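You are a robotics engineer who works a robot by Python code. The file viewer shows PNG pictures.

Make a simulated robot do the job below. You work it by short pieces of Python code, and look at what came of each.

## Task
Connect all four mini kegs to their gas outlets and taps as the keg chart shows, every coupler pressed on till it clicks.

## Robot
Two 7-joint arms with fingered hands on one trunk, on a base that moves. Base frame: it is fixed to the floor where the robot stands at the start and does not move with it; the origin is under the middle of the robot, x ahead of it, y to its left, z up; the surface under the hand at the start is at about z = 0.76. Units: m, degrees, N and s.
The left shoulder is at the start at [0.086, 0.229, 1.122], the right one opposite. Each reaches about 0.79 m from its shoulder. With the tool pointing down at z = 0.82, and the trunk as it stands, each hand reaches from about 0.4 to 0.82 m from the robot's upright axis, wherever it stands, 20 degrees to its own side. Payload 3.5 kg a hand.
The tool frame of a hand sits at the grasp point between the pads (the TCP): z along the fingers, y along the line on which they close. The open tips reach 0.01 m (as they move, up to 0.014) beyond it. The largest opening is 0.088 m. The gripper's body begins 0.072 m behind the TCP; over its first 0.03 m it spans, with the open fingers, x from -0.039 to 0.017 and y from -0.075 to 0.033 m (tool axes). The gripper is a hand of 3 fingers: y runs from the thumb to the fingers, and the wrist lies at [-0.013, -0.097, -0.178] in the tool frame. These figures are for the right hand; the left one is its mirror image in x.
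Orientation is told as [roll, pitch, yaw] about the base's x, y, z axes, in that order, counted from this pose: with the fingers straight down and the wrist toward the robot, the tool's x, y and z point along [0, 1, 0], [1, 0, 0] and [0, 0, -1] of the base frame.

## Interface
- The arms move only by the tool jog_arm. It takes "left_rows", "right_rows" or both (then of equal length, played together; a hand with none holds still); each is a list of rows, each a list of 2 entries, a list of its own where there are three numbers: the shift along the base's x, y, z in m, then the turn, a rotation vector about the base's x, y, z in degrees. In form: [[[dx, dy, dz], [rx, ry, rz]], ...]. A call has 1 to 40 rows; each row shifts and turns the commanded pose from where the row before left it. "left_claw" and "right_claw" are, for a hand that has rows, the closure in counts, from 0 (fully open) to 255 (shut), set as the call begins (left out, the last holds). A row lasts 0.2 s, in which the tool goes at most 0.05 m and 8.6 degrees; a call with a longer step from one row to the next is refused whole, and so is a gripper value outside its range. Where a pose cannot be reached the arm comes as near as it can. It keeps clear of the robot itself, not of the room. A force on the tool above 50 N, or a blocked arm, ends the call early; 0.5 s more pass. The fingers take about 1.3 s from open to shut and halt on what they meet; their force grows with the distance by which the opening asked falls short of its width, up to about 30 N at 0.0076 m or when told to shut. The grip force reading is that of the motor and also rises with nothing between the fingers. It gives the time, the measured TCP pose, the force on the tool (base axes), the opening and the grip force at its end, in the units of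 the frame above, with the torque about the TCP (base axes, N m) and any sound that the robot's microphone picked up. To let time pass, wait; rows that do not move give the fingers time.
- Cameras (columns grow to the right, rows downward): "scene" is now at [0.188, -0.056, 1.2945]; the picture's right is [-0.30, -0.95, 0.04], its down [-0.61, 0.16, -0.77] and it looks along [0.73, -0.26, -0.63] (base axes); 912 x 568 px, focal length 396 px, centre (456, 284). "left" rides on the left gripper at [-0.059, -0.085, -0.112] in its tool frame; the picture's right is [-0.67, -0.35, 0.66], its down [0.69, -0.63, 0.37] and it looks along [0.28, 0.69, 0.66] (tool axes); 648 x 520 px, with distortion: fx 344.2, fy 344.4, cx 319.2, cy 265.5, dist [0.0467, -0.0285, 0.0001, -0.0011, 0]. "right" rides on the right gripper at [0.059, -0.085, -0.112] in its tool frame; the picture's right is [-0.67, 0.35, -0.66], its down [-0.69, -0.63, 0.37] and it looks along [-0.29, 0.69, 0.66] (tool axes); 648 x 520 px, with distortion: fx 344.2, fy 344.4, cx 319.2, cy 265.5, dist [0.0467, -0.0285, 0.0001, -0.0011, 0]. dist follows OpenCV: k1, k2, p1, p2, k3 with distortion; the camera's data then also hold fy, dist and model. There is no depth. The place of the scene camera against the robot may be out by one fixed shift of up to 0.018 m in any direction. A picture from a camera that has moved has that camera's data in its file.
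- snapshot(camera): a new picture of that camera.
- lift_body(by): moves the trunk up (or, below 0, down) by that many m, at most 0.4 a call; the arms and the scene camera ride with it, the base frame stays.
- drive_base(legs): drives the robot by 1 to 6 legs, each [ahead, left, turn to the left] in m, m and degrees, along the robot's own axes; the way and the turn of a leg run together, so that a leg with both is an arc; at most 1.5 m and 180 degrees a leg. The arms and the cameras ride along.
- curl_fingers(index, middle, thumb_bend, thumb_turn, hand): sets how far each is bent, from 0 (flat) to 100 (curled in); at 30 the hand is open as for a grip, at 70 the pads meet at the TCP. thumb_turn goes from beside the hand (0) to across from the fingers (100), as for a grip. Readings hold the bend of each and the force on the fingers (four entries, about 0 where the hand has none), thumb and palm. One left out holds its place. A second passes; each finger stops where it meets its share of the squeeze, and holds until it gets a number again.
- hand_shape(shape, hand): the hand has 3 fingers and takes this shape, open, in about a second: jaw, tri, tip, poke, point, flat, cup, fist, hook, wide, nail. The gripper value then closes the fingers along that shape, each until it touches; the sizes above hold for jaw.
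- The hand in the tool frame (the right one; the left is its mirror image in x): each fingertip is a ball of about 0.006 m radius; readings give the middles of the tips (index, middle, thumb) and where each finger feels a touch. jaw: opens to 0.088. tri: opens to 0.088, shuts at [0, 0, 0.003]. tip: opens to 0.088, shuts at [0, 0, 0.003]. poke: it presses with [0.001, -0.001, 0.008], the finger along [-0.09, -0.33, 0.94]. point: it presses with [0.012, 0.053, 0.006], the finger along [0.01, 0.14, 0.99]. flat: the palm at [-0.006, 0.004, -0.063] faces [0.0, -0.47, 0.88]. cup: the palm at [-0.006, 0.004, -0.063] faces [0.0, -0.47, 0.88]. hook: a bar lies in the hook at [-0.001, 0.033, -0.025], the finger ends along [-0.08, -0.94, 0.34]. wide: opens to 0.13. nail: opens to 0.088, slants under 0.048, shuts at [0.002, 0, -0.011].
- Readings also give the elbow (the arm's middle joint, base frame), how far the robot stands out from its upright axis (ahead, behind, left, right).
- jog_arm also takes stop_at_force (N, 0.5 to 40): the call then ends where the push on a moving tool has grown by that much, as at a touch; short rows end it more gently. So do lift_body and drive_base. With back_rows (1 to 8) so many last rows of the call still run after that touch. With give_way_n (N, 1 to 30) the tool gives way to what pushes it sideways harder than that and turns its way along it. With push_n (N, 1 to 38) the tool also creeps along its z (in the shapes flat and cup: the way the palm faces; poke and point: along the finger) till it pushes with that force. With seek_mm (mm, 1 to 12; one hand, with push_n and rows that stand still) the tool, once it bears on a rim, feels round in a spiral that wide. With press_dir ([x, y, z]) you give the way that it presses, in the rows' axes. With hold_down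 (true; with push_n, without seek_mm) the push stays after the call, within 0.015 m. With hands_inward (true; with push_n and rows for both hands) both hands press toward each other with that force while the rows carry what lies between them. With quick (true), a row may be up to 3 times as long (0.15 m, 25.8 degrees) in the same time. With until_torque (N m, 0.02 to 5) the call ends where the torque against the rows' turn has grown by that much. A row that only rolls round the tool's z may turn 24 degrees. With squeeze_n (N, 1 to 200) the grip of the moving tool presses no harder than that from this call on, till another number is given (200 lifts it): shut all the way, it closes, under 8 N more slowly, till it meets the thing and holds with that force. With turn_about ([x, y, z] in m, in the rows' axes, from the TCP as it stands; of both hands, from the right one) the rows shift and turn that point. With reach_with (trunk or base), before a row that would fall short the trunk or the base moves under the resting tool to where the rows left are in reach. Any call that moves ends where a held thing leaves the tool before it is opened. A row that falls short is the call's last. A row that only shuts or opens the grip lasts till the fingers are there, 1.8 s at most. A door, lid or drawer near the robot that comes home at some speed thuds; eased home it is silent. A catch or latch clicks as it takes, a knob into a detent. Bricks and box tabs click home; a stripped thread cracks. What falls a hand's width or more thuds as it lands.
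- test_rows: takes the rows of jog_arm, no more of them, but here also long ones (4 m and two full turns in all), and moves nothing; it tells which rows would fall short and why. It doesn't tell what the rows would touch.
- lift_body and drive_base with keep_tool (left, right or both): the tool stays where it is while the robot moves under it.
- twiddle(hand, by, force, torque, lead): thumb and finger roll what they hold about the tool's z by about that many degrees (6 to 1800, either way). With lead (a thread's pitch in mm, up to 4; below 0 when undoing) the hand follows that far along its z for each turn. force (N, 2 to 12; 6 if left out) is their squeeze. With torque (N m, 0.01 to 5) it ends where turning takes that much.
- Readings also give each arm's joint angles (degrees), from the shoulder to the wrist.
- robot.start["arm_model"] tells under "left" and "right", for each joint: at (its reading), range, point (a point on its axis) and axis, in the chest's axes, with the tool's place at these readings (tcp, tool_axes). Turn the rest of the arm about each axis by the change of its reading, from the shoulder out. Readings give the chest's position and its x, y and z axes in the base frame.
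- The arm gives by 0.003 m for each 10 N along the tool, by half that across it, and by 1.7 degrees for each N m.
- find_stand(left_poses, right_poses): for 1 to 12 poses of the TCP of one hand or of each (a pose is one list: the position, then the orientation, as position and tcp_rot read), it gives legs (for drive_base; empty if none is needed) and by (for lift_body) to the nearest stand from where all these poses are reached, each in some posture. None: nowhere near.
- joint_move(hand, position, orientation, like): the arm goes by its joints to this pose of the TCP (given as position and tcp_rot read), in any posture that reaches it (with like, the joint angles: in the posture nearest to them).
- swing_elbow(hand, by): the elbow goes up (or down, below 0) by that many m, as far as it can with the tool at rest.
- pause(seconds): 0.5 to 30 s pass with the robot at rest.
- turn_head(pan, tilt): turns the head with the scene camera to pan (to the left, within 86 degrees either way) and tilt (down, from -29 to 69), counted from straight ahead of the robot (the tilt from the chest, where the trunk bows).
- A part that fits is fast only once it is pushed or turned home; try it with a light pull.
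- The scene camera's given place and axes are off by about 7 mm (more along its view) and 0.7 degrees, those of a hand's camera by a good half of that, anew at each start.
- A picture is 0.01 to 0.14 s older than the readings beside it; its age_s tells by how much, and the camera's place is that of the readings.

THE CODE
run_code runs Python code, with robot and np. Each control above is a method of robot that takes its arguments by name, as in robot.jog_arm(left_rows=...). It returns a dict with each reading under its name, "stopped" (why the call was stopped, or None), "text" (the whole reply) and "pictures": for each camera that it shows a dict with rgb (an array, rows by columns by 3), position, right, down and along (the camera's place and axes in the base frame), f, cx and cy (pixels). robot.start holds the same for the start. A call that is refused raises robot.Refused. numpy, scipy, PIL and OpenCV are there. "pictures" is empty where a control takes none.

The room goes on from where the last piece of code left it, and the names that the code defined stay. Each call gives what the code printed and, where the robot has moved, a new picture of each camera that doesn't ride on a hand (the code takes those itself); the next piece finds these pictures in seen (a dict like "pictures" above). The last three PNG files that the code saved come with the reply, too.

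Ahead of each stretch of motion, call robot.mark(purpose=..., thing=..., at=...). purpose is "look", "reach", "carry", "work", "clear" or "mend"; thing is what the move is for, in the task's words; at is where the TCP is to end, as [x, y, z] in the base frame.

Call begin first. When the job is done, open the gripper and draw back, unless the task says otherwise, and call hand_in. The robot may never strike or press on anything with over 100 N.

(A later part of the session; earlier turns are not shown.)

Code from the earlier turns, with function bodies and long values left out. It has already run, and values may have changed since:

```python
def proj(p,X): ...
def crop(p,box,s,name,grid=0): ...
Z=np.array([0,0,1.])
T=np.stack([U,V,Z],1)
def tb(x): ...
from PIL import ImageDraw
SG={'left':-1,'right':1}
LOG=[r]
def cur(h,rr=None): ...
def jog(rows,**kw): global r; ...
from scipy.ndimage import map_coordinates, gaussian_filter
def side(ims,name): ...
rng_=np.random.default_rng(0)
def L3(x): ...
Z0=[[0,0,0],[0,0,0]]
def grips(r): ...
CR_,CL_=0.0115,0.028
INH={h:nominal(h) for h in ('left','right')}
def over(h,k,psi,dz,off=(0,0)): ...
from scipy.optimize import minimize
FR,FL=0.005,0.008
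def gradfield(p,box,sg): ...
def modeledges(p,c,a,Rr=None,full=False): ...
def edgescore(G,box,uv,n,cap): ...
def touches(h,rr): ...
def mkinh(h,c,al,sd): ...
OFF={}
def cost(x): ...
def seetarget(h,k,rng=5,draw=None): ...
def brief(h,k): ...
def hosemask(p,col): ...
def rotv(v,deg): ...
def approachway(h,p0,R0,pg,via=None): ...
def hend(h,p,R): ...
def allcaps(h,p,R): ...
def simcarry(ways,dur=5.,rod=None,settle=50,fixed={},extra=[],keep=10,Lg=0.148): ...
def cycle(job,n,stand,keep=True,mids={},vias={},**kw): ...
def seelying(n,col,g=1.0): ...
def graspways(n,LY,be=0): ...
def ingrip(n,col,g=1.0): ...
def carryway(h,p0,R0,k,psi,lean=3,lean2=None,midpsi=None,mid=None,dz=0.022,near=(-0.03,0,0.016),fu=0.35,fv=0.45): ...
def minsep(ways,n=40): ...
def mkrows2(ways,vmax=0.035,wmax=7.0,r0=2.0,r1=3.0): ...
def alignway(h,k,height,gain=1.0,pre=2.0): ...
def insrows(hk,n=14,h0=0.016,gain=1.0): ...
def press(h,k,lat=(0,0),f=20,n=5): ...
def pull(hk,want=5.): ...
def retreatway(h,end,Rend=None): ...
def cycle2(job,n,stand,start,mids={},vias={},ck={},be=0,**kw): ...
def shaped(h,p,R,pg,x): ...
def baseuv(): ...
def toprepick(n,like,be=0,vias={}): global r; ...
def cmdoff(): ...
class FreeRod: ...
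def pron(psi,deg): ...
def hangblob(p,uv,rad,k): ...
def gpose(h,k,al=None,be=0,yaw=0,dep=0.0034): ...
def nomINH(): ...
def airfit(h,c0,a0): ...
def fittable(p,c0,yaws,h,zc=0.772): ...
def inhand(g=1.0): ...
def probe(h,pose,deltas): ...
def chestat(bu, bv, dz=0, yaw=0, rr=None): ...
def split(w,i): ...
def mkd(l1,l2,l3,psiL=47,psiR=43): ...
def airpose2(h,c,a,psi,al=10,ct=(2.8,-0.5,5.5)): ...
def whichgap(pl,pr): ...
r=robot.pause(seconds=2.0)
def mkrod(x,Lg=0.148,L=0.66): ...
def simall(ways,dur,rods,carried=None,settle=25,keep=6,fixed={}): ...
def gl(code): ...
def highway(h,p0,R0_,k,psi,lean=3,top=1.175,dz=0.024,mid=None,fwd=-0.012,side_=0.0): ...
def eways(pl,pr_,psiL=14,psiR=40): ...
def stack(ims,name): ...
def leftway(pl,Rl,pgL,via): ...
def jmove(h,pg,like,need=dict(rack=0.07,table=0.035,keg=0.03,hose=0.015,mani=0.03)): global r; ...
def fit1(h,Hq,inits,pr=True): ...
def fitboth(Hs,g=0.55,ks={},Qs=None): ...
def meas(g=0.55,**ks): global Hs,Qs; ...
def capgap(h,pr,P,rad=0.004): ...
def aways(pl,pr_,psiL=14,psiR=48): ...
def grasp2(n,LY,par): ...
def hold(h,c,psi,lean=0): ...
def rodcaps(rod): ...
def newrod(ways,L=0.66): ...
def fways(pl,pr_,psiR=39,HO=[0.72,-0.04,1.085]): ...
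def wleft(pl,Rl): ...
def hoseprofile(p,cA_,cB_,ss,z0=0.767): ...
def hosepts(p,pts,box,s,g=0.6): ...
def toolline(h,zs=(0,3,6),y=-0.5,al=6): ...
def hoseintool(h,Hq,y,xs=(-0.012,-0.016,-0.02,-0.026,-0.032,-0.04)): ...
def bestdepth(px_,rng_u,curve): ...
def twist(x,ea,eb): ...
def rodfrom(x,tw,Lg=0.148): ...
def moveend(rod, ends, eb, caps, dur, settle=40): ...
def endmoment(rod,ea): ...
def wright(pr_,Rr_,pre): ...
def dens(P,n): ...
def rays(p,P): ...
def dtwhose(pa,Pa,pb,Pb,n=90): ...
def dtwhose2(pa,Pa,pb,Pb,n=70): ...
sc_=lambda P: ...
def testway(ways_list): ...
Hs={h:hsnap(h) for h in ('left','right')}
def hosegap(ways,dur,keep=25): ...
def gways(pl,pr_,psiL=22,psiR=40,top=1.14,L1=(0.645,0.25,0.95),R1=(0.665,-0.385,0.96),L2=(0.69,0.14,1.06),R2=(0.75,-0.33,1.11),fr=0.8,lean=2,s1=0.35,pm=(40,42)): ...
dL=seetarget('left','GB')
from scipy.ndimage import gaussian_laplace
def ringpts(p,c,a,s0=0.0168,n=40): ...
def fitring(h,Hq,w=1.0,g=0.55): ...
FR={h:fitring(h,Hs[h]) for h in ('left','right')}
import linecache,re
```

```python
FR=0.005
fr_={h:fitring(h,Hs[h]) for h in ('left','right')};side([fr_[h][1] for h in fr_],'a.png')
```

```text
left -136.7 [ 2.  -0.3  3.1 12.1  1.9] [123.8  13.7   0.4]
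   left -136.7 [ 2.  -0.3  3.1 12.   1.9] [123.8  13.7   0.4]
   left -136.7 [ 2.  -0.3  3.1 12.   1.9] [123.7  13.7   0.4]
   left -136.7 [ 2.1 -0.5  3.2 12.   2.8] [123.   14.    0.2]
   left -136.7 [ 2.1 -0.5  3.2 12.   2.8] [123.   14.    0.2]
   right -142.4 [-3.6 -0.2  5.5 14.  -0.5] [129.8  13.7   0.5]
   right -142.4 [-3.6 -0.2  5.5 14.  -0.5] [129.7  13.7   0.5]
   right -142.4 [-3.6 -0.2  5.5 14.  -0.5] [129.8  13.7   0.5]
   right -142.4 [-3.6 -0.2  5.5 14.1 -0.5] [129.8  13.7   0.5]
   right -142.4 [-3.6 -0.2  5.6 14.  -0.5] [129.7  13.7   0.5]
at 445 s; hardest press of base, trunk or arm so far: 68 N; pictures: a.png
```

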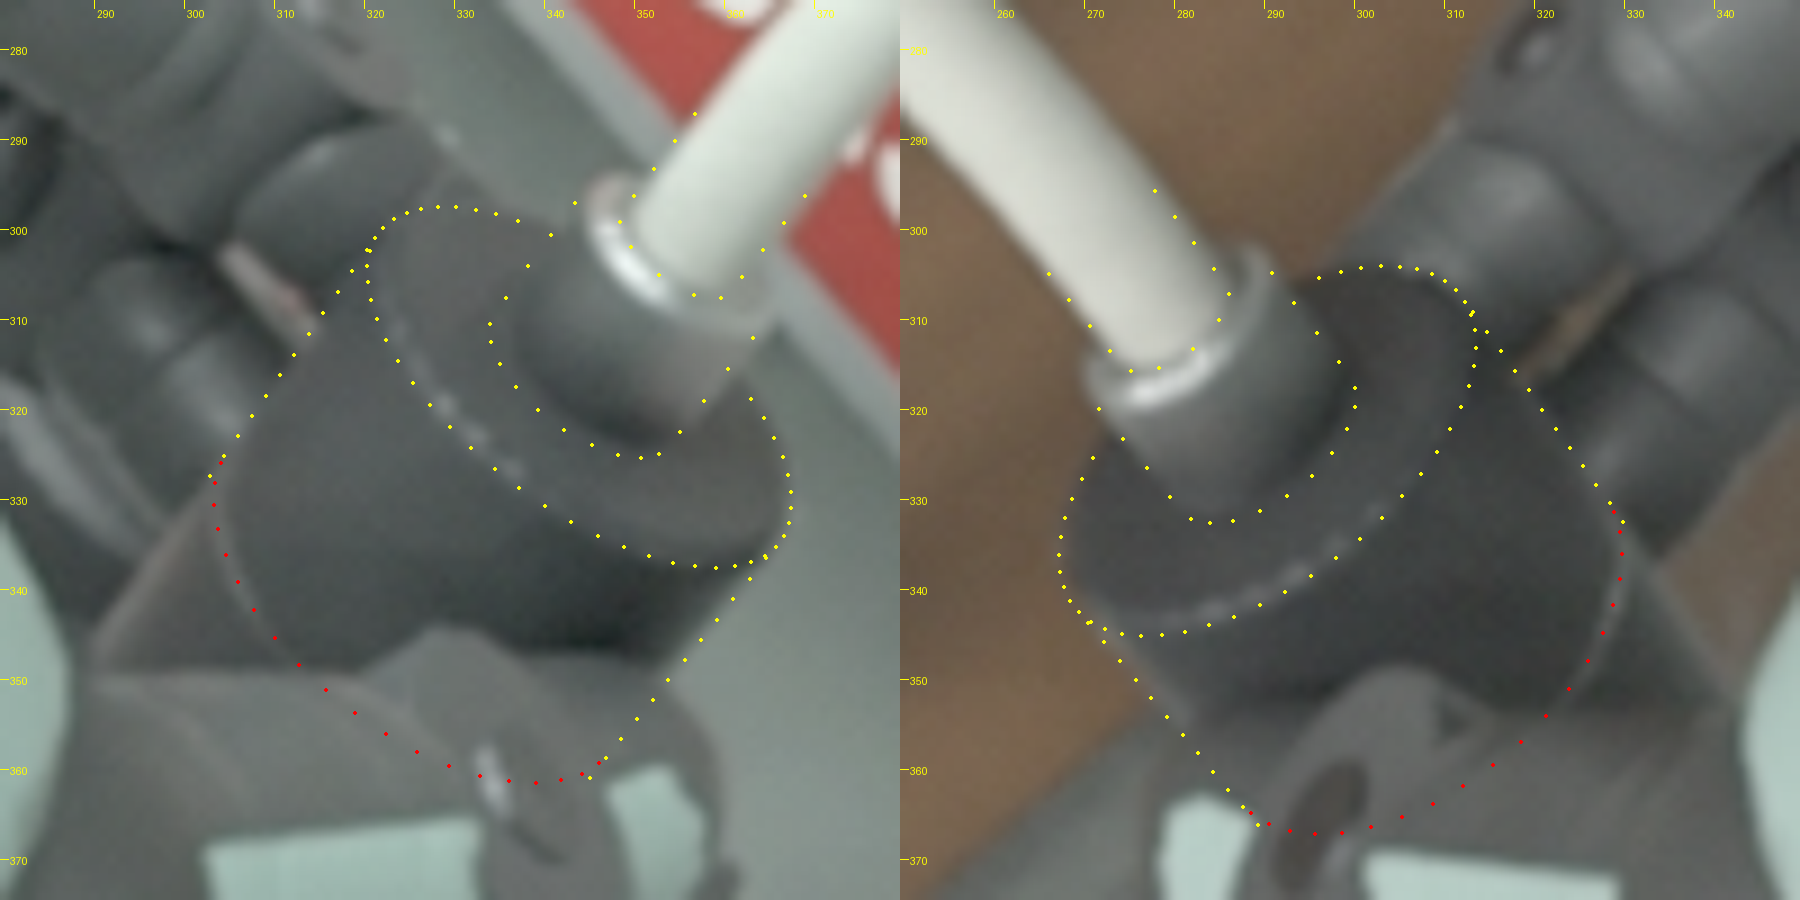

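```python
INH['left']=mkinh('left',[1.9,-0.3,3.0],12.2,1.5);INH['right']=mkinh('right',[-3.5,-0.3,5.2],13.5,-0.5)
OFF['GB']=dL+[-0.0005,0];OFF['TC']=np.array([-0.0023,-0.0004])
rows=insrows({'left':'GB','right':'TC'},n=11,gain=0.75,h0=0.017)
print(rows['left_rows'][0],rows['right_rows'][0]);t=robot.test_rows(**rows);print(t['text'][:200]);assert t['text'].startswith('every')
robot.mark(purpose='work',thing='black couplers onto the black post of the Ginger keg and TAP C',at=L3(over('right','TC',40,0.0)[0]))
jog(rows,stop_at_force=6);brief('left','GB');brief('right','TC')
meas(g=0.55,left='GB',right='TC')
```

```text
[[-0.0005705957400727436, -2.1783362440019882e-05, -0.0013346042293531646], [1.2713345283688762, -1.4120108872325972, -0.010351301624857083]] [[-0.0008702743029902927, 0.0006192753793200723, -0.0012185330610956946], [-0.7879753715342637, 1.194934697298875, -0.04913847039716932]]
every row is in reach
left fingertips at the last pose, as now bent (base frame): [[0.785, -0.191, 0.989], [0.784, -0.188, 0.976], [0.766, -0.212, 0.984]]
right fingertips at the last pose, as now ben
left GB mouth - collar top, mm [-2.7 -0.3  6.1]
   stopped stopped in row 15 (left hand): the force on the tool changed by as much as was asked; the commanded pose now lies on the row's line, as far along as the tool got F [1.2 1.  2.3] open 0.0147 [] touch [[-0.0041, 0.0109, 0.0029], [0.0089, 0.0102, 0.0044], [0.0003, -0.0109, 0.0031]]
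right TC mouth - collar top, mm [-2.5 -0.1  7.6]
   stopped stopped in row 15 (left hand): the force on the tool changed by as much as was asked; the commanded pose now lies on the row's line, as far along as the tool got F [ 0.8 -1.2  1.6] open 0.0159 [] touch [[0.0046, 0.0109, 0.0029], [-0.0085, 0.0099, 0.0038], [0.0014, -0.0121, 0.0025]]
left settled - reading mm [ 1.2 -0.3 -0.6] deg 0.10
right settled - reading mm [0.  0.5 0.7] deg 0.08
  left 139.1 (143.1) [ 2.2 -0.2  2.6] alpha 15.5 side -0.3 tilt [-3.4 -0.7] scale 0.994
  left 138.9 (142.3) [ 2.3 -0.4  2.4] alpha 14.9 side 0.3 tilt [-2.6 -0.4] scale 0.996
  left 138.9 (142.8) [ 2.2 -0.2  2.7] alpha 15.5 side -0.2 tilt [-3.4 -0.6] scale 0.996
left GB mouth - collar top, mm [-1.1 -0.2  5.4]
  right 128.9 (132.1) [-1.9 -0.5  4.6] alpha 14.1 side -0.3 tilt [-2.8  0.3] scale 0.988
  right 128.4 (131.1) [-2.  -0.6  4.5] alpha 13.6 side -0.2 tilt [-2.3  0.4] scale 0.992
  right 128.4 (131.1) [-2.  -0.6  4.5] alpha 13.6 side -0.2 tilt [-2.3  0.5] scale 0.992
right TC mouth - collar top, mm [-2.8  0.7 10. ]
at 450 s; hardest press of base, trunk or arm so far: 68 N; pictures: scene, a.png, b.png
```

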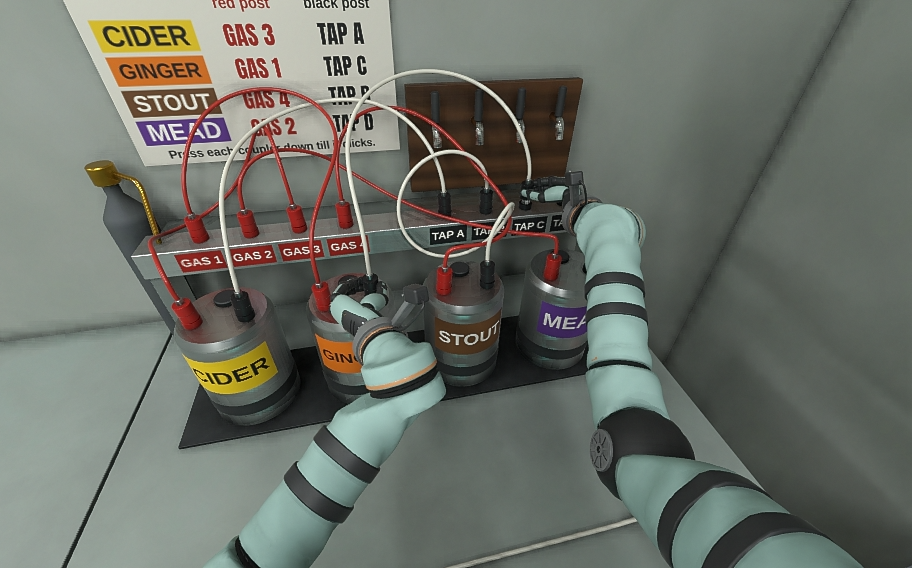

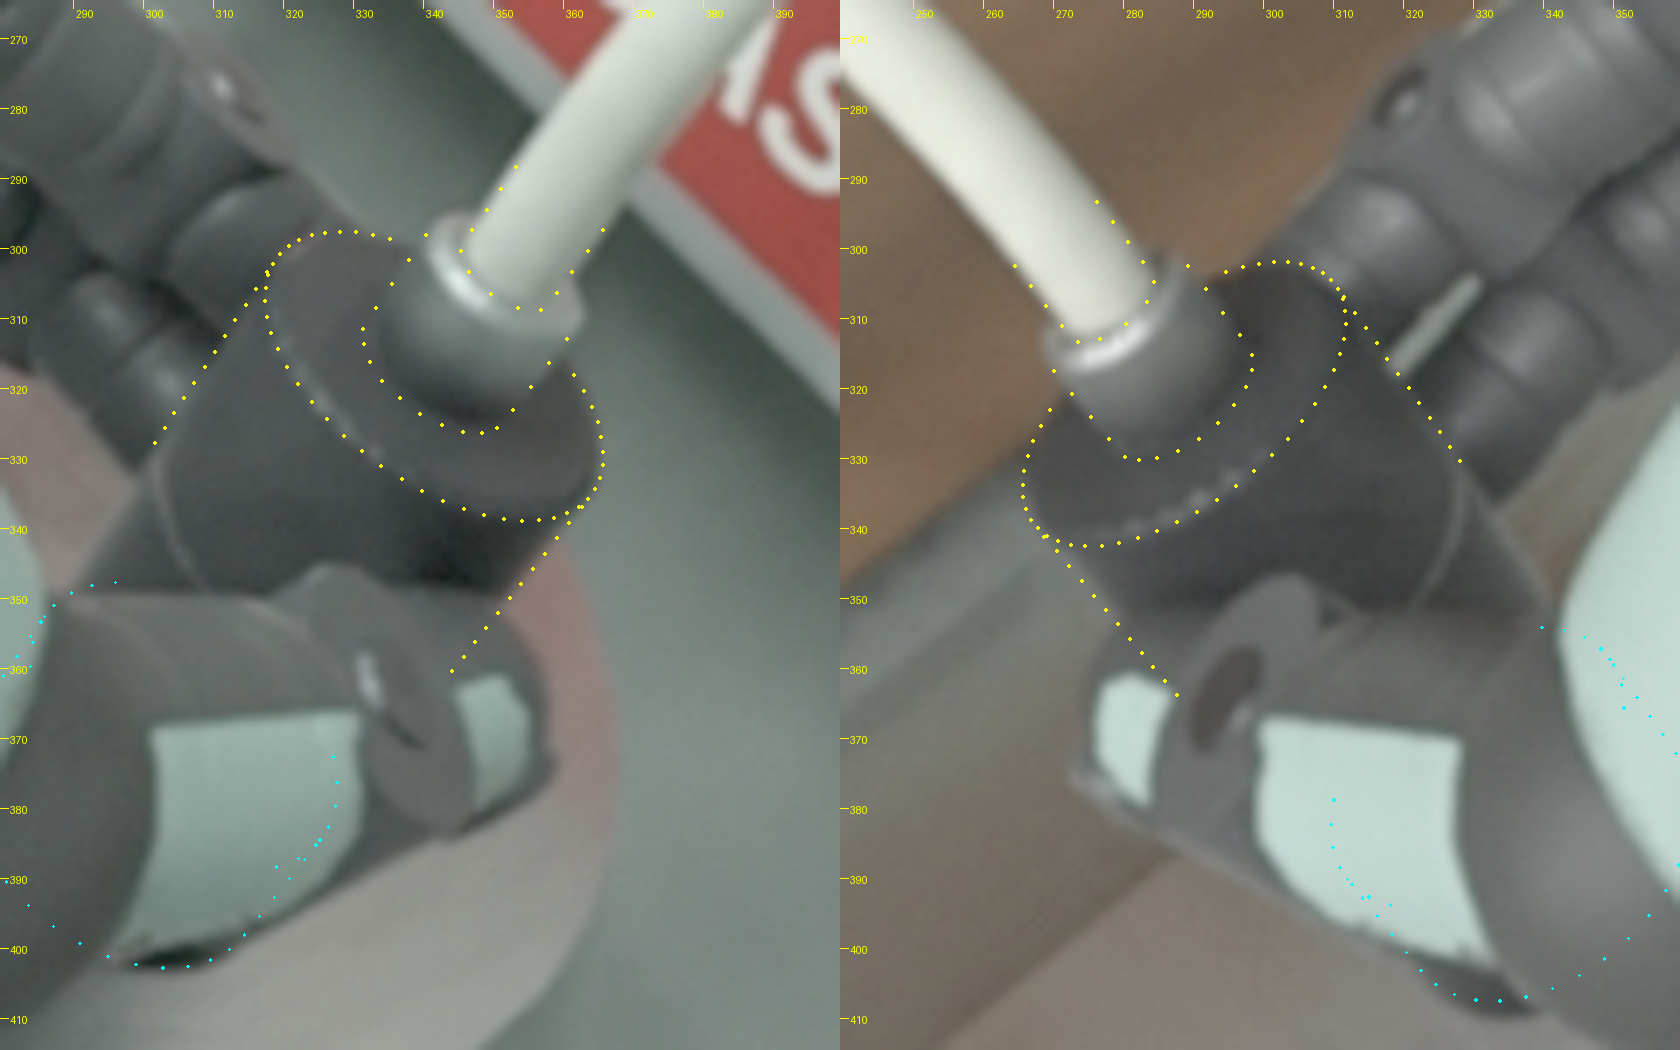

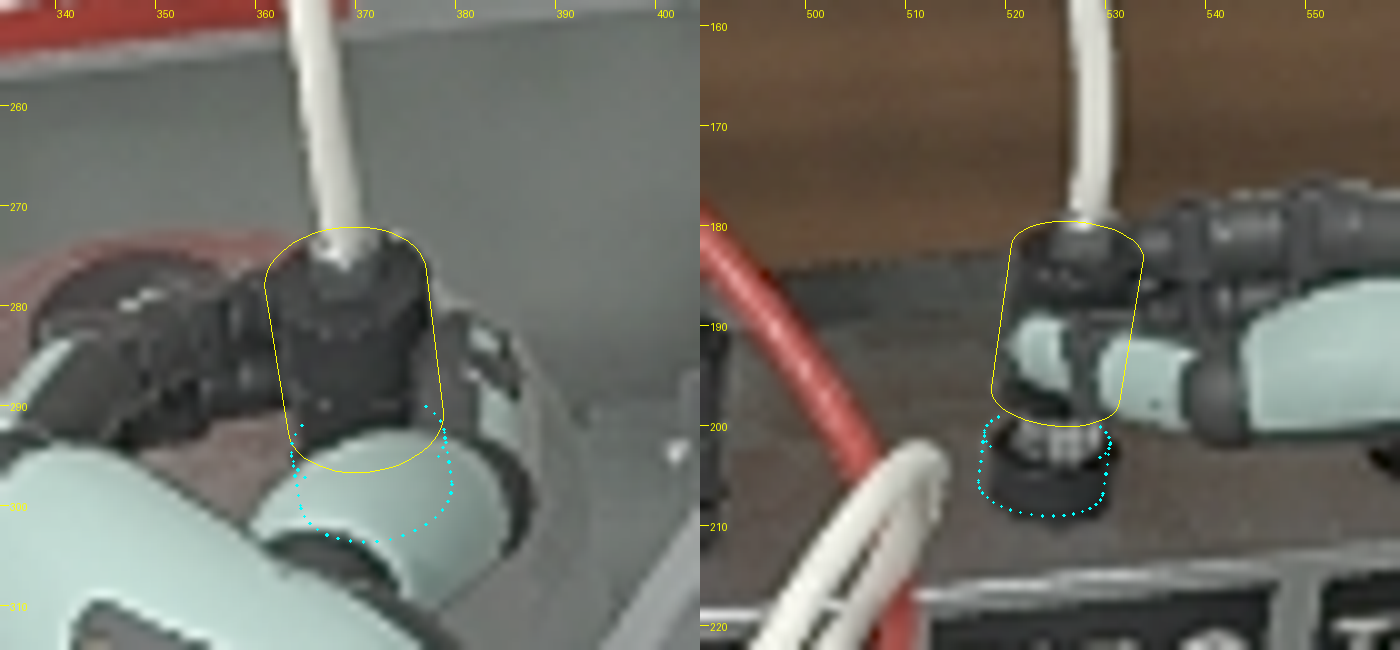

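```python
dl=T@np.array([0.0007,-0.0009,0])
jog({'right_rows':[[L3(dl),[0,0,0]],[[0,0,-0.0006],[0,0,0]]]+[[[0,0,-0.0013],[0,0,0]]]*6},stop_at_force=7);brief('right','TC');brief('left','GB')
meas(g=0.55,right='TC')
```

```text
right TC mouth - collar top, mm [-2.6 -0.6  3.5]
   stopped None F [ 1.2 -3.1  7.5] open 0.0158 [] touch [[0.0061, 0.0119, 0.0025], [-0.0076, 0.0105, 0.0052], [0.0022, -0.0108, 0.0036]]
left GB mouth - collar top, mm [-2.3  0.2  5.9]
   stopped None F [2.2 0.9 1.9] open 0.0147 [] touch [[-0.0033, 0.0113, 0.0039], [0.0081, 0.0108, 0.0038], [-0.0004, -0.0113, 0.0025]]
right settled - reading mm [-1.1 -0.3  1.1] deg 0.14
  right 118.8 (123.5) [-1.7  0.3  5.4] alpha 14.9 side 1.7 tilt [-2.4 -1.8] scale 0.994
  right 118.4 (123.5) [-1.6  0.2  5.3] alpha 15.1 side 1.8 tilt [-2.6 -2. ] scale 0.994
  right 118.2 (123.4) [-1.6  0.2  5.3] alpha 15.1 side 1.8 tilt [-2.5 -2. ] scale 0.994
right TC mouth - collar top, mm [-2.7 -0.6  4.7]
at 452 s; hardest press of base, trunk or arm so far: 68 N; pictures: scene, a.png, b.png
```

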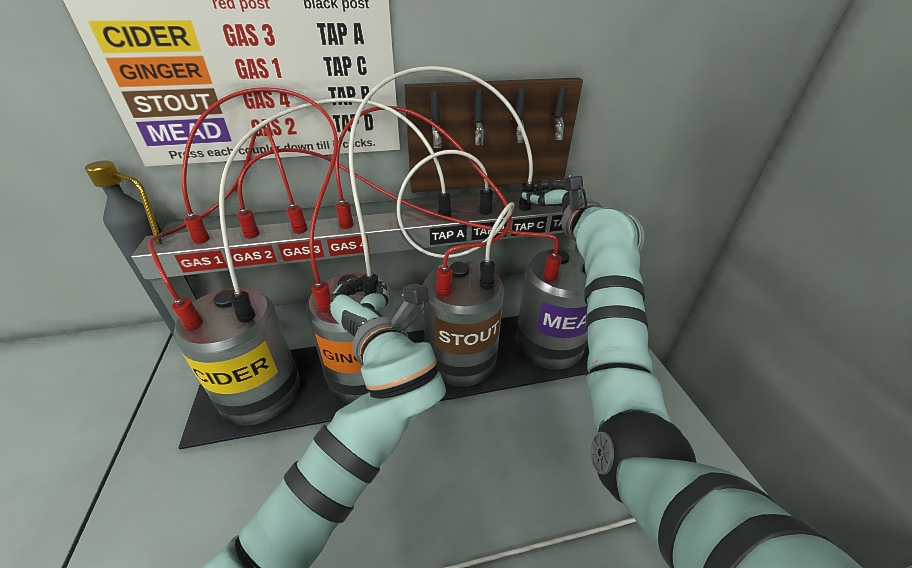

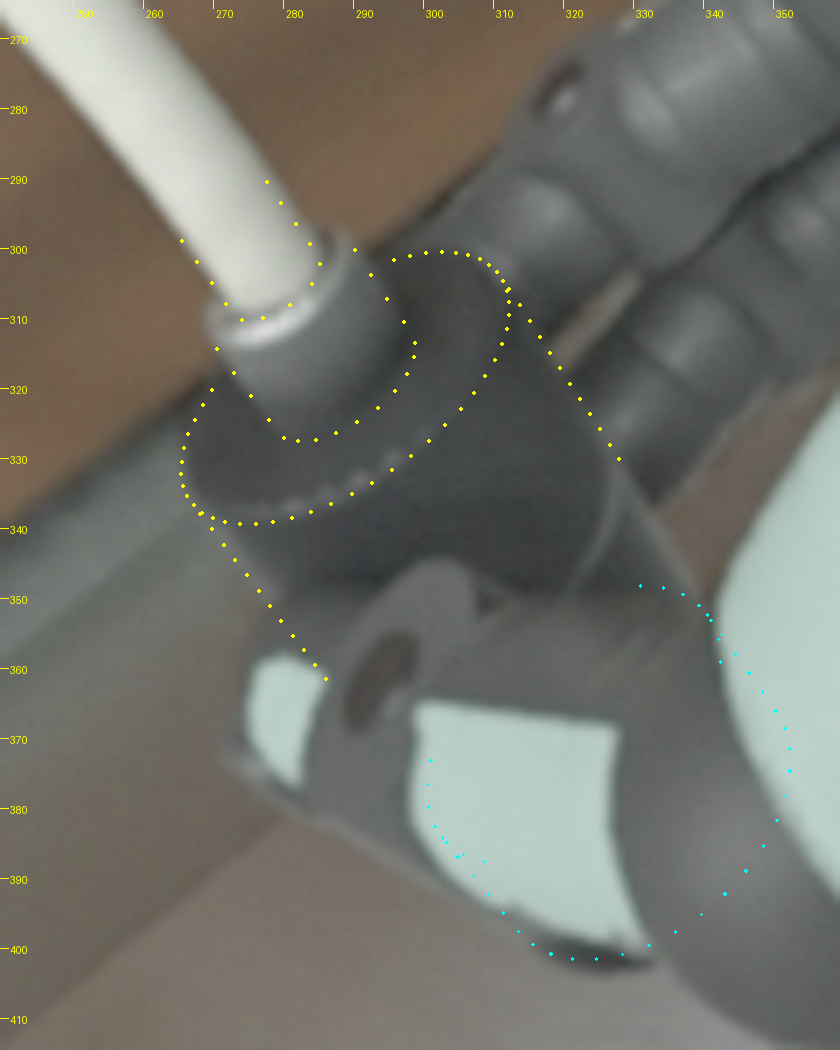

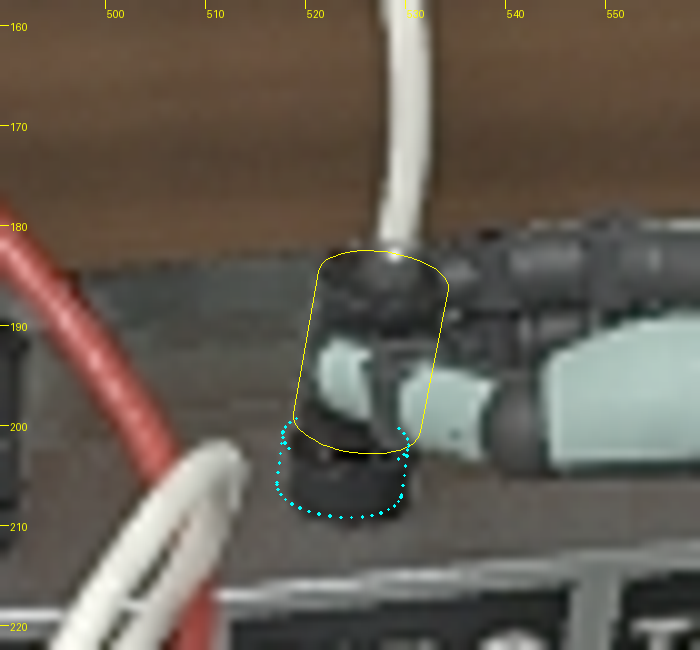

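```python
ok=press('right','TC',lat=(0.0003,-0.0003),f=20,n=8);print(ok)
if ok:
    robot.mark(purpose='work',thing='black coupler onto the black post of the Ginger keg',at=L3(cur('left')[0]-0.006*Z))
    ok=press('left','GB',lat=(0.0006,0.0002),f=20,n=8);print(ok)
grips(r);print(tb(r['right_ft_force']),tb(r['left_ft_force']),r['left_joint angles'])
```

```text
right TC mouth - collar top, mm [-2.3 -0.4 -3.4]
   stopped None F [ 3.1 -1.3 14.9] open 0.0161 ['heard: snap'] touch [[0.0049, 0.0123, 0.0031], [-0.0083, 0.0101, 0.0044], [0.003, -0.0096, 0.0028]]
True
left GB mouth - collar top, mm [-1.6 -0.8 -4.8]
   stopped None F [ 4.8  0.8 14.2] open 0.0158 ['heard: snap'] touch [[-0.0065, 0.0118, 0.0033], [0.0078, 0.0107, 0.0033], [-0.003, -0.0101, 0.0018]]
True
left open 0.0158 ff [13.8, 7.2, 0.1, 0.0, 19.0, 0.1] tips [[-0.0067, 0.0152, 0.0048], [0.0083, 0.0142, 0.0022], [-0.0034, -0.014, 0.0022]] touch [[-0.0065, 0.0118, 0.0033], [0.0078, 0.0107, 0.0033], [-0.003, -0.0101, 0.0018]]
right open 0.0162 ff [12.3, 8.3, 0.1, 0.0, 17.7, 0.0] tips [[0.0044, 0.0151, 0.0023], [-0.0076, 0.0141, 0.0032], [0.001, -0.0142, 0.0022]] touch [[0.0039, 0.0121, 0.0033], [-0.0077, 0.0105, 0.0036], [0.0008, -0.0121, 0.0019]]
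[ 2.98771013  1.16343809 12.9       ] [ 4.78559825  0.79249566 14.2       ] [48.2, -6.7, -31.5, 78.0, -30.1, -85.0, 171.1]
at 456 s; hardest press of base, trunk or arm so far: 68 N; pictures: scene
```

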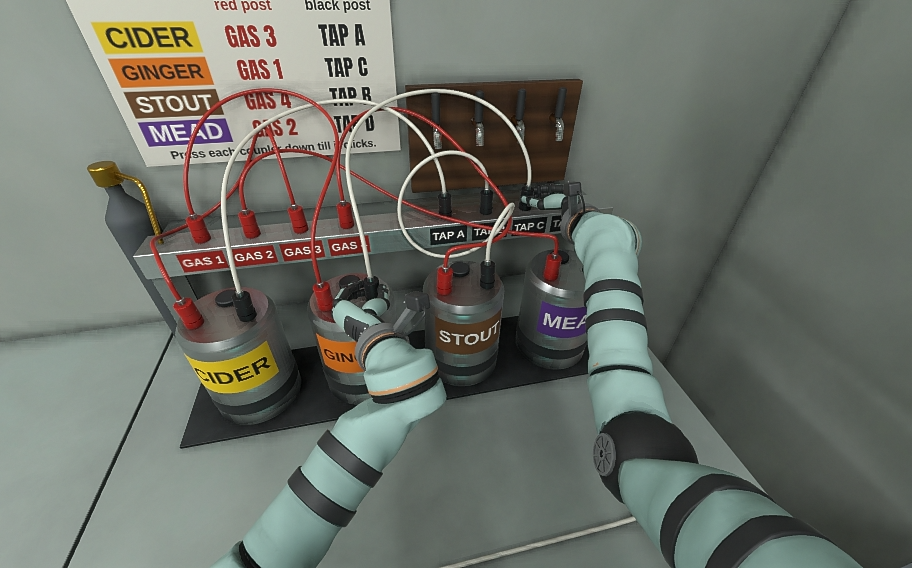

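```python
pull({'left':'GB','right':'TC'},want=8.0);grips(r)
meas(g=0.55,left='GB',right='TC')
```

```text
left GB mouth - collar top, mm [-0.6 -0.4  7.4]
   stopped None F [ 0.6  2.5 -1.4] open 0.0158 ['heard: pop'] touch [[-0.0051, 0.0103, 0.0022], [0.0089, 0.0112, 0.004], [-0.0003, -0.0114, 0.0012]]
   mean force [-0.02, 0.94, -4.8]
right TC mouth - collar top, mm [-1.1 -0.4  0.8]
   stopped None F [ 1.6 -0.7  1.6] open 0.0168 ['heard: pop'] touch [[0.0026, 0.0111, 0.0026], [-0.0078, 0.0096, 0.0033], [-0.0019, -0.0118, 0.0013]]
   mean force [0.75, -0.36, 3.57]
left open 0.0158 ff [13.7, 6.8, 0.0, 0.0, 18.6, 0.2] tips [[-0.0056, 0.0137, 0.0027], [0.0083, 0.0142, 0.0022], [0.0003, -0.0152, 0.0019]] touch [[-0.0051, 0.0103, 0.0022], [0.0089, 0.0112, 0.004], [-0.0003, -0.0114, 0.0012]]
right open 0.0168 ff [11.8, 8.8, 0.0, 0.1, 18.4, 0.0] tips [[0.0031, 0.0138, 0.0031], [-0.009, 0.013, 0.003], [-0.0017, -0.0151, 0.0017]] touch [[0.0026, 0.0111, 0.0026], [-0.0078, 0.0096, 0.0033], [-0.0019, -0.0118, 0.0013]]
left settled - reading mm [-0.1 -0.3  0.3] deg 0.13
right settled - reading mm [-0.2  1.7 -0.7] deg 0.18
  left 131.5 (134.4) [ 1.8 -0.2  2.9] alpha 13.5 side -0.3 tilt [-1.8 -1.4] scale 0.992
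  left 131.2 (134.2) [ 1.7 -0.3  2.8] alpha 13.6 side -0.3 tilt [-1.8 -1.4] scale 0.992
  left 131.1 (134.1) [ 1.7 -0.4  2.7] alpha 13.5 side -0.3 tilt [-1.8 -1.5] scale 0.992
left GB mouth - collar top, mm [-0.7 -0.8  8. ]
  right 133.1 (134.9) [-3.6 -0.7  4.7] alpha 12.7 side 0.6 tilt [-0.9  0.4] scale 0.996
  right 132.9 (134.7) [-3.5 -0.8  4.6] alpha 12.7 side 0.5 tilt [-0.9  0.4] scale 0.998
  right 120.7 (126.1) [-3.4 -1.   4.2] alpha 4.7 side 6.9 tilt [9.2 0.8] scale 1.000
right TC mouth - collar top, mm [-2.9  0.7 -1.7]
at 457 s; hardest press of base, trunk or arm so far: 68 N; pictures: scene, a.png, b.png
```

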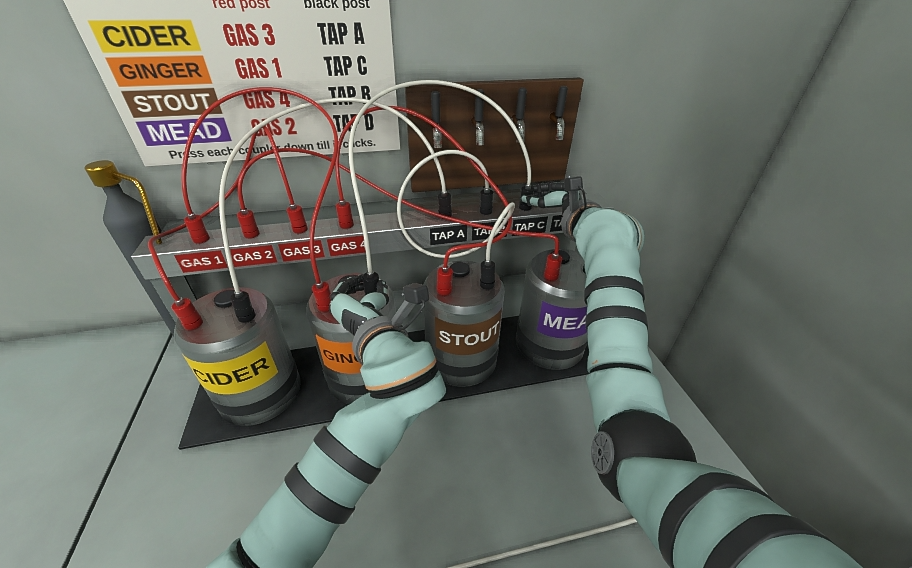

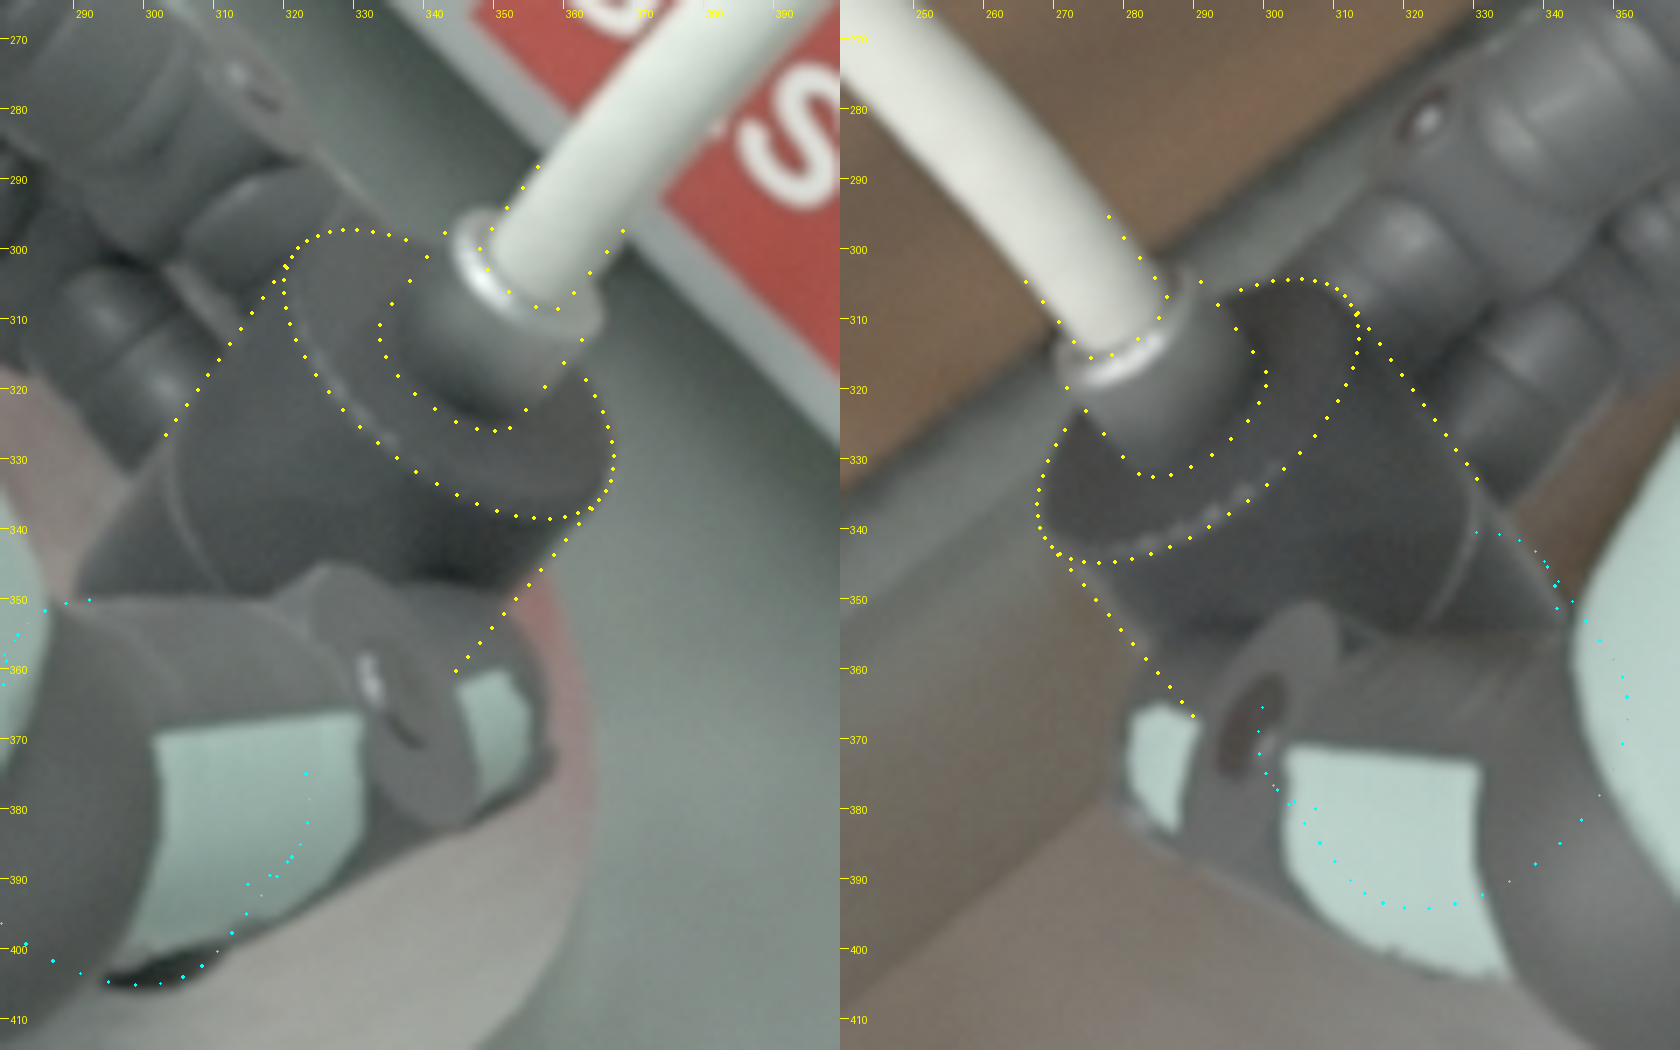

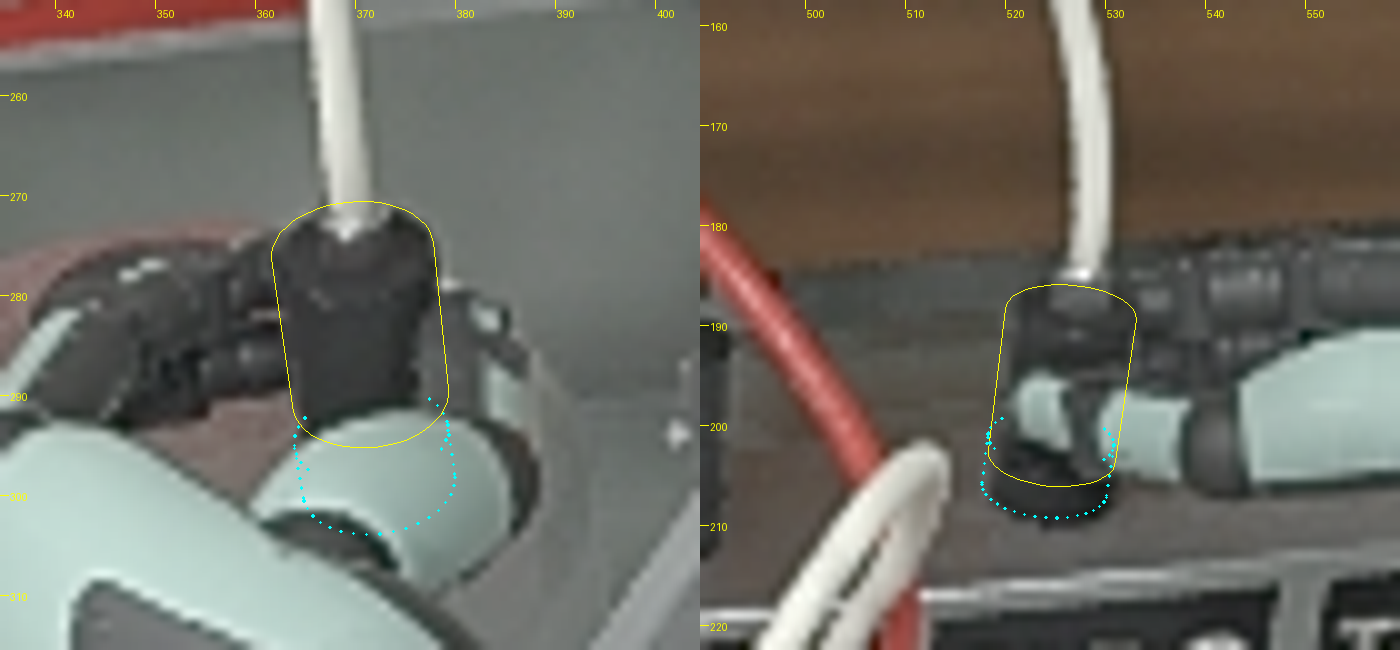

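```python
o=cmdoff()
for i,x in enumerate(LOG):
    if x['t']>250 and ('heard: snap' in x['text'] or 'pop' in x['text']):
        for y in LOG[i:i+3]:
            print(y['t'],[ (h[0],round(y[h+'_position'][2],4),y[h+'_ft_force'][2],(y.get(h+'_mean force') or [0,0,None])[2]) for h in ('left','right')],[l for l in y['text'].split('\n') if 'heard' in l])
        print()
```

```text
left aim - actual mm [-0.1 -0.2 -1.9]
right aim - actual mm [ 0.9 -1.  -0.5]
268.4 [('l', 1.0335, 18.4, 15.27), ('r', 1.0124, -0.2, -0.52)] ['heard: snap']
269.7 [('l', 1.0364, 1.6, 0.82), ('r', 1.0128, -0.4, -0.26)] []
270.8 [('l', 1.0365, -4.5, -5.06), ('r', 1.0125, 0.1, -0.45)] []

294.4 [('l', 0.9802, 12.0, 12.85), ('r', 1.0723, -0.1, 0.18)] ['heard: snap']
295.9 [('l', 0.9838, -10.5, -9.98), ('r', 1.0709, -0.1, -0.1)] []
297.0 [('l', 0.9836, -0.5, None), ('r', 1.0708, 0.6, None)] []

322.9 [('l', 0.9885, 1.2, 0.75), ('r', 1.0332, 14.6, 12.38)] ['heard: snap']
324.8 [('l', 0.9781, 17.4, 13.16), ('r', 1.0317, 11.4, 11.57)] ['heard: snap']
326.1 [('l', 0.9843, -5.7, -5.03), ('r', 1.0355, -4.5, -3.95)] []

324.8 [('l', 0.9781, 17.4, 13.16), ('r', 1.0317, 11.4, 11.57)] ['heard: snap']
326.1 [('l', 0.9843, -5.7, -5.03), ('r', 1.0355, -4.5, -3.95)] []
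328.6 [('l', 0.9833, 0.1, None), ('r', 1.035, 1.9, None)] []

358.1 [('l', 1.0435, 3.6, 2.62), ('r', 0.9804, 14.6, 10.24)] ['heard: snap']
360.1 [('l', 1.0326, 17.0, 12.03), ('r', 0.9801, 16.4, 15.16)] ['heard: snap']
361.4 [('l', 1.0346, -0.7, -0.56), ('r', 0.9864, -6.4, -7.65)] []

360.1 [('l', 1.0326, 17.0, 12.03), ('r', 0.9801, 16.4, 15.16)] ['heard: snap']
361.4 [('l', 1.0346, -0.7, -0.56), ('r', 0.9864, -6.4, -7.65)] []
362.7 [('l', 1.0397, -7.7, -6.45), ('r', 0.9852, -0.1, -0.04)] []

398.9 [('l', 1.0865, 0.1, -0.27), ('r', 1.032, 14.9, 13.74)] ['heard: snap']
400.6 [('l', 1.085, -0.7, -0.1), ('r', 1.0372, -4.5, -3.36)] []
402.9 [('l', 1.085, -0.1, None), ('r', 1.0394, 1.0, None)] []

426.6 [('l', 0.8479, -0.4, 0.16), ('r', 0.9806, 16.1, 14.34)] ['heard: snap']
427.9 [('l', 0.8475, -0.3, 0.65), ('r', 0.9841, -3.2, -1.89)] []
428.8 [('l', 0.8472, 0.3, -0.24), ('r', 0.9868, -4.7, -4.24)] []

453.6 [('l', 0.9894, 1.8, 1.96), ('r', 1.0343, 14.9, 12.34)] ['heard: snap']
455.8 [('l', 0.9783, 14.2, 13.24), ('r', 1.0354, 12.9, 12.51)] ['heard: snap']
457.4 [('l', 0.9906, -1.4, -4.8), ('r', 1.0385, 1.6, 3.57)] ['heard: pop']

455.8 [('l', 0.9783, 14.2, 13.24), ('r', 1.0354, 12.9, 12.51)] ['heard: snap']
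457.4 [('l', 0.9906, -1.4, -4.8), ('r', 1.0385, 1.6, 3.57)] ['heard: pop']

457.4 [('l', 0.9906, -1.4, -4.8), ('r', 1.0385, 1.6, 3.57)] ['heard: pop']
at 457 s; hardest press of base, trunk or arm so far: 68 N; pictures: scene
```

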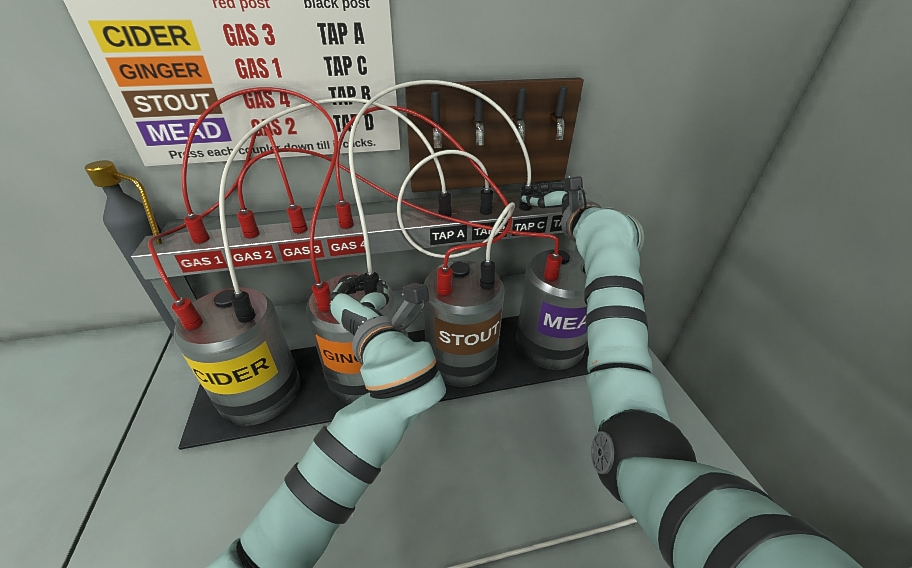

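```python
robot.mark(purpose='mend',thing='black coupler on the Ginger keg, freed by the pull check',at=L3(cur('left')[0]+0.008*Z))
jog({'left_rows':[[[0,0,0.0028],[0,0,0]]]*3+[Z0]*2,'right_rows':[[[0,0,0.0016],[0,0,0]]]*3+[Z0]*2});brief('left','GB');brief('right','TC');print(r['right_mean force'],r['left_mean force'])
meas(g=0.55,left='GB',right='TC');dL=seetarget('left','GB',draw='c.png');o=cmdoff()
```

```text
left GB mouth - collar top, mm [-1.6 -1.8 14. ]
   stopped None F [-0.6 -0.2 -1.3] open 0.0156 [] touch [[-0.0062, 0.012, 0.0033], [0.0082, 0.0092, 0.0028], [-0.0019, -0.011, 0.0024]]
right TC mouth - collar top, mm [-1.5 -1.2  0.5]
   stopped None F [-3.7 -1.  -4.4] open 0.0154 [] touch [[0.0053, 0.0098, 0.0029], [-0.0089, 0.0099, 0.0043], [-0.0032, -0.0118, 0.0019]]
[-3.25, 0.33, -3.88] [-0.22, 0.07, -0.62]
left settled - reading mm [ 1.8 -0.6 -0.2] deg 0.16
right settled - reading mm [-0.3  1.9 -0.7] deg 0.11
  left 112.7 (119.7) [ 1.2 -0.3  3.5] alpha 11.7 side 6.4 tilt [2.4 4.1] scale 0.996
  left 86.8 (90.1) [ 2.2  0.3 -0.2] alpha 6.1 side -8.7 tilt [  2.1 -11.9] scale 0.982
  left 83.5 (98.6) [2.1 0.5 5.4] alpha 23.6 side -1.6 tilt [-11.4   1.1] scale 1.004
left GB mouth - collar top, mm [-0.2 -4.1 14.3]
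  right 133.7 (135.6) [-4.4 -1.   4.6] alpha 11.3 side -3.0 tilt [-1.6  3.9] scale 0.998
  right 133.5 (135.5) [-4.5 -0.9  4.7] alpha 11.3 side -3.0 tilt [-1.7  3.9] scale 1.000
  right 120.7 (126.0) [-4.  -1.3  4.1] alpha 1.4 side 4.0 tilt [10.4  4.9] scale 0.996
right TC mouth - collar top, mm [-1.9 -0.2 -0.9]
GB seen off by du,dv mm [-1.4 -1.4] px (np.float64(-0.25), np.float64(3.25)) pts 7 score 13
left aim - actual mm [-1.7  1.7  0.5]
right aim - actual mm [ 0.1 -0.7  2.6]
at 459 s; hardest press of base, trunk or arm so far: 68 N; pictures: scene, a.png, b.png, c.png
```

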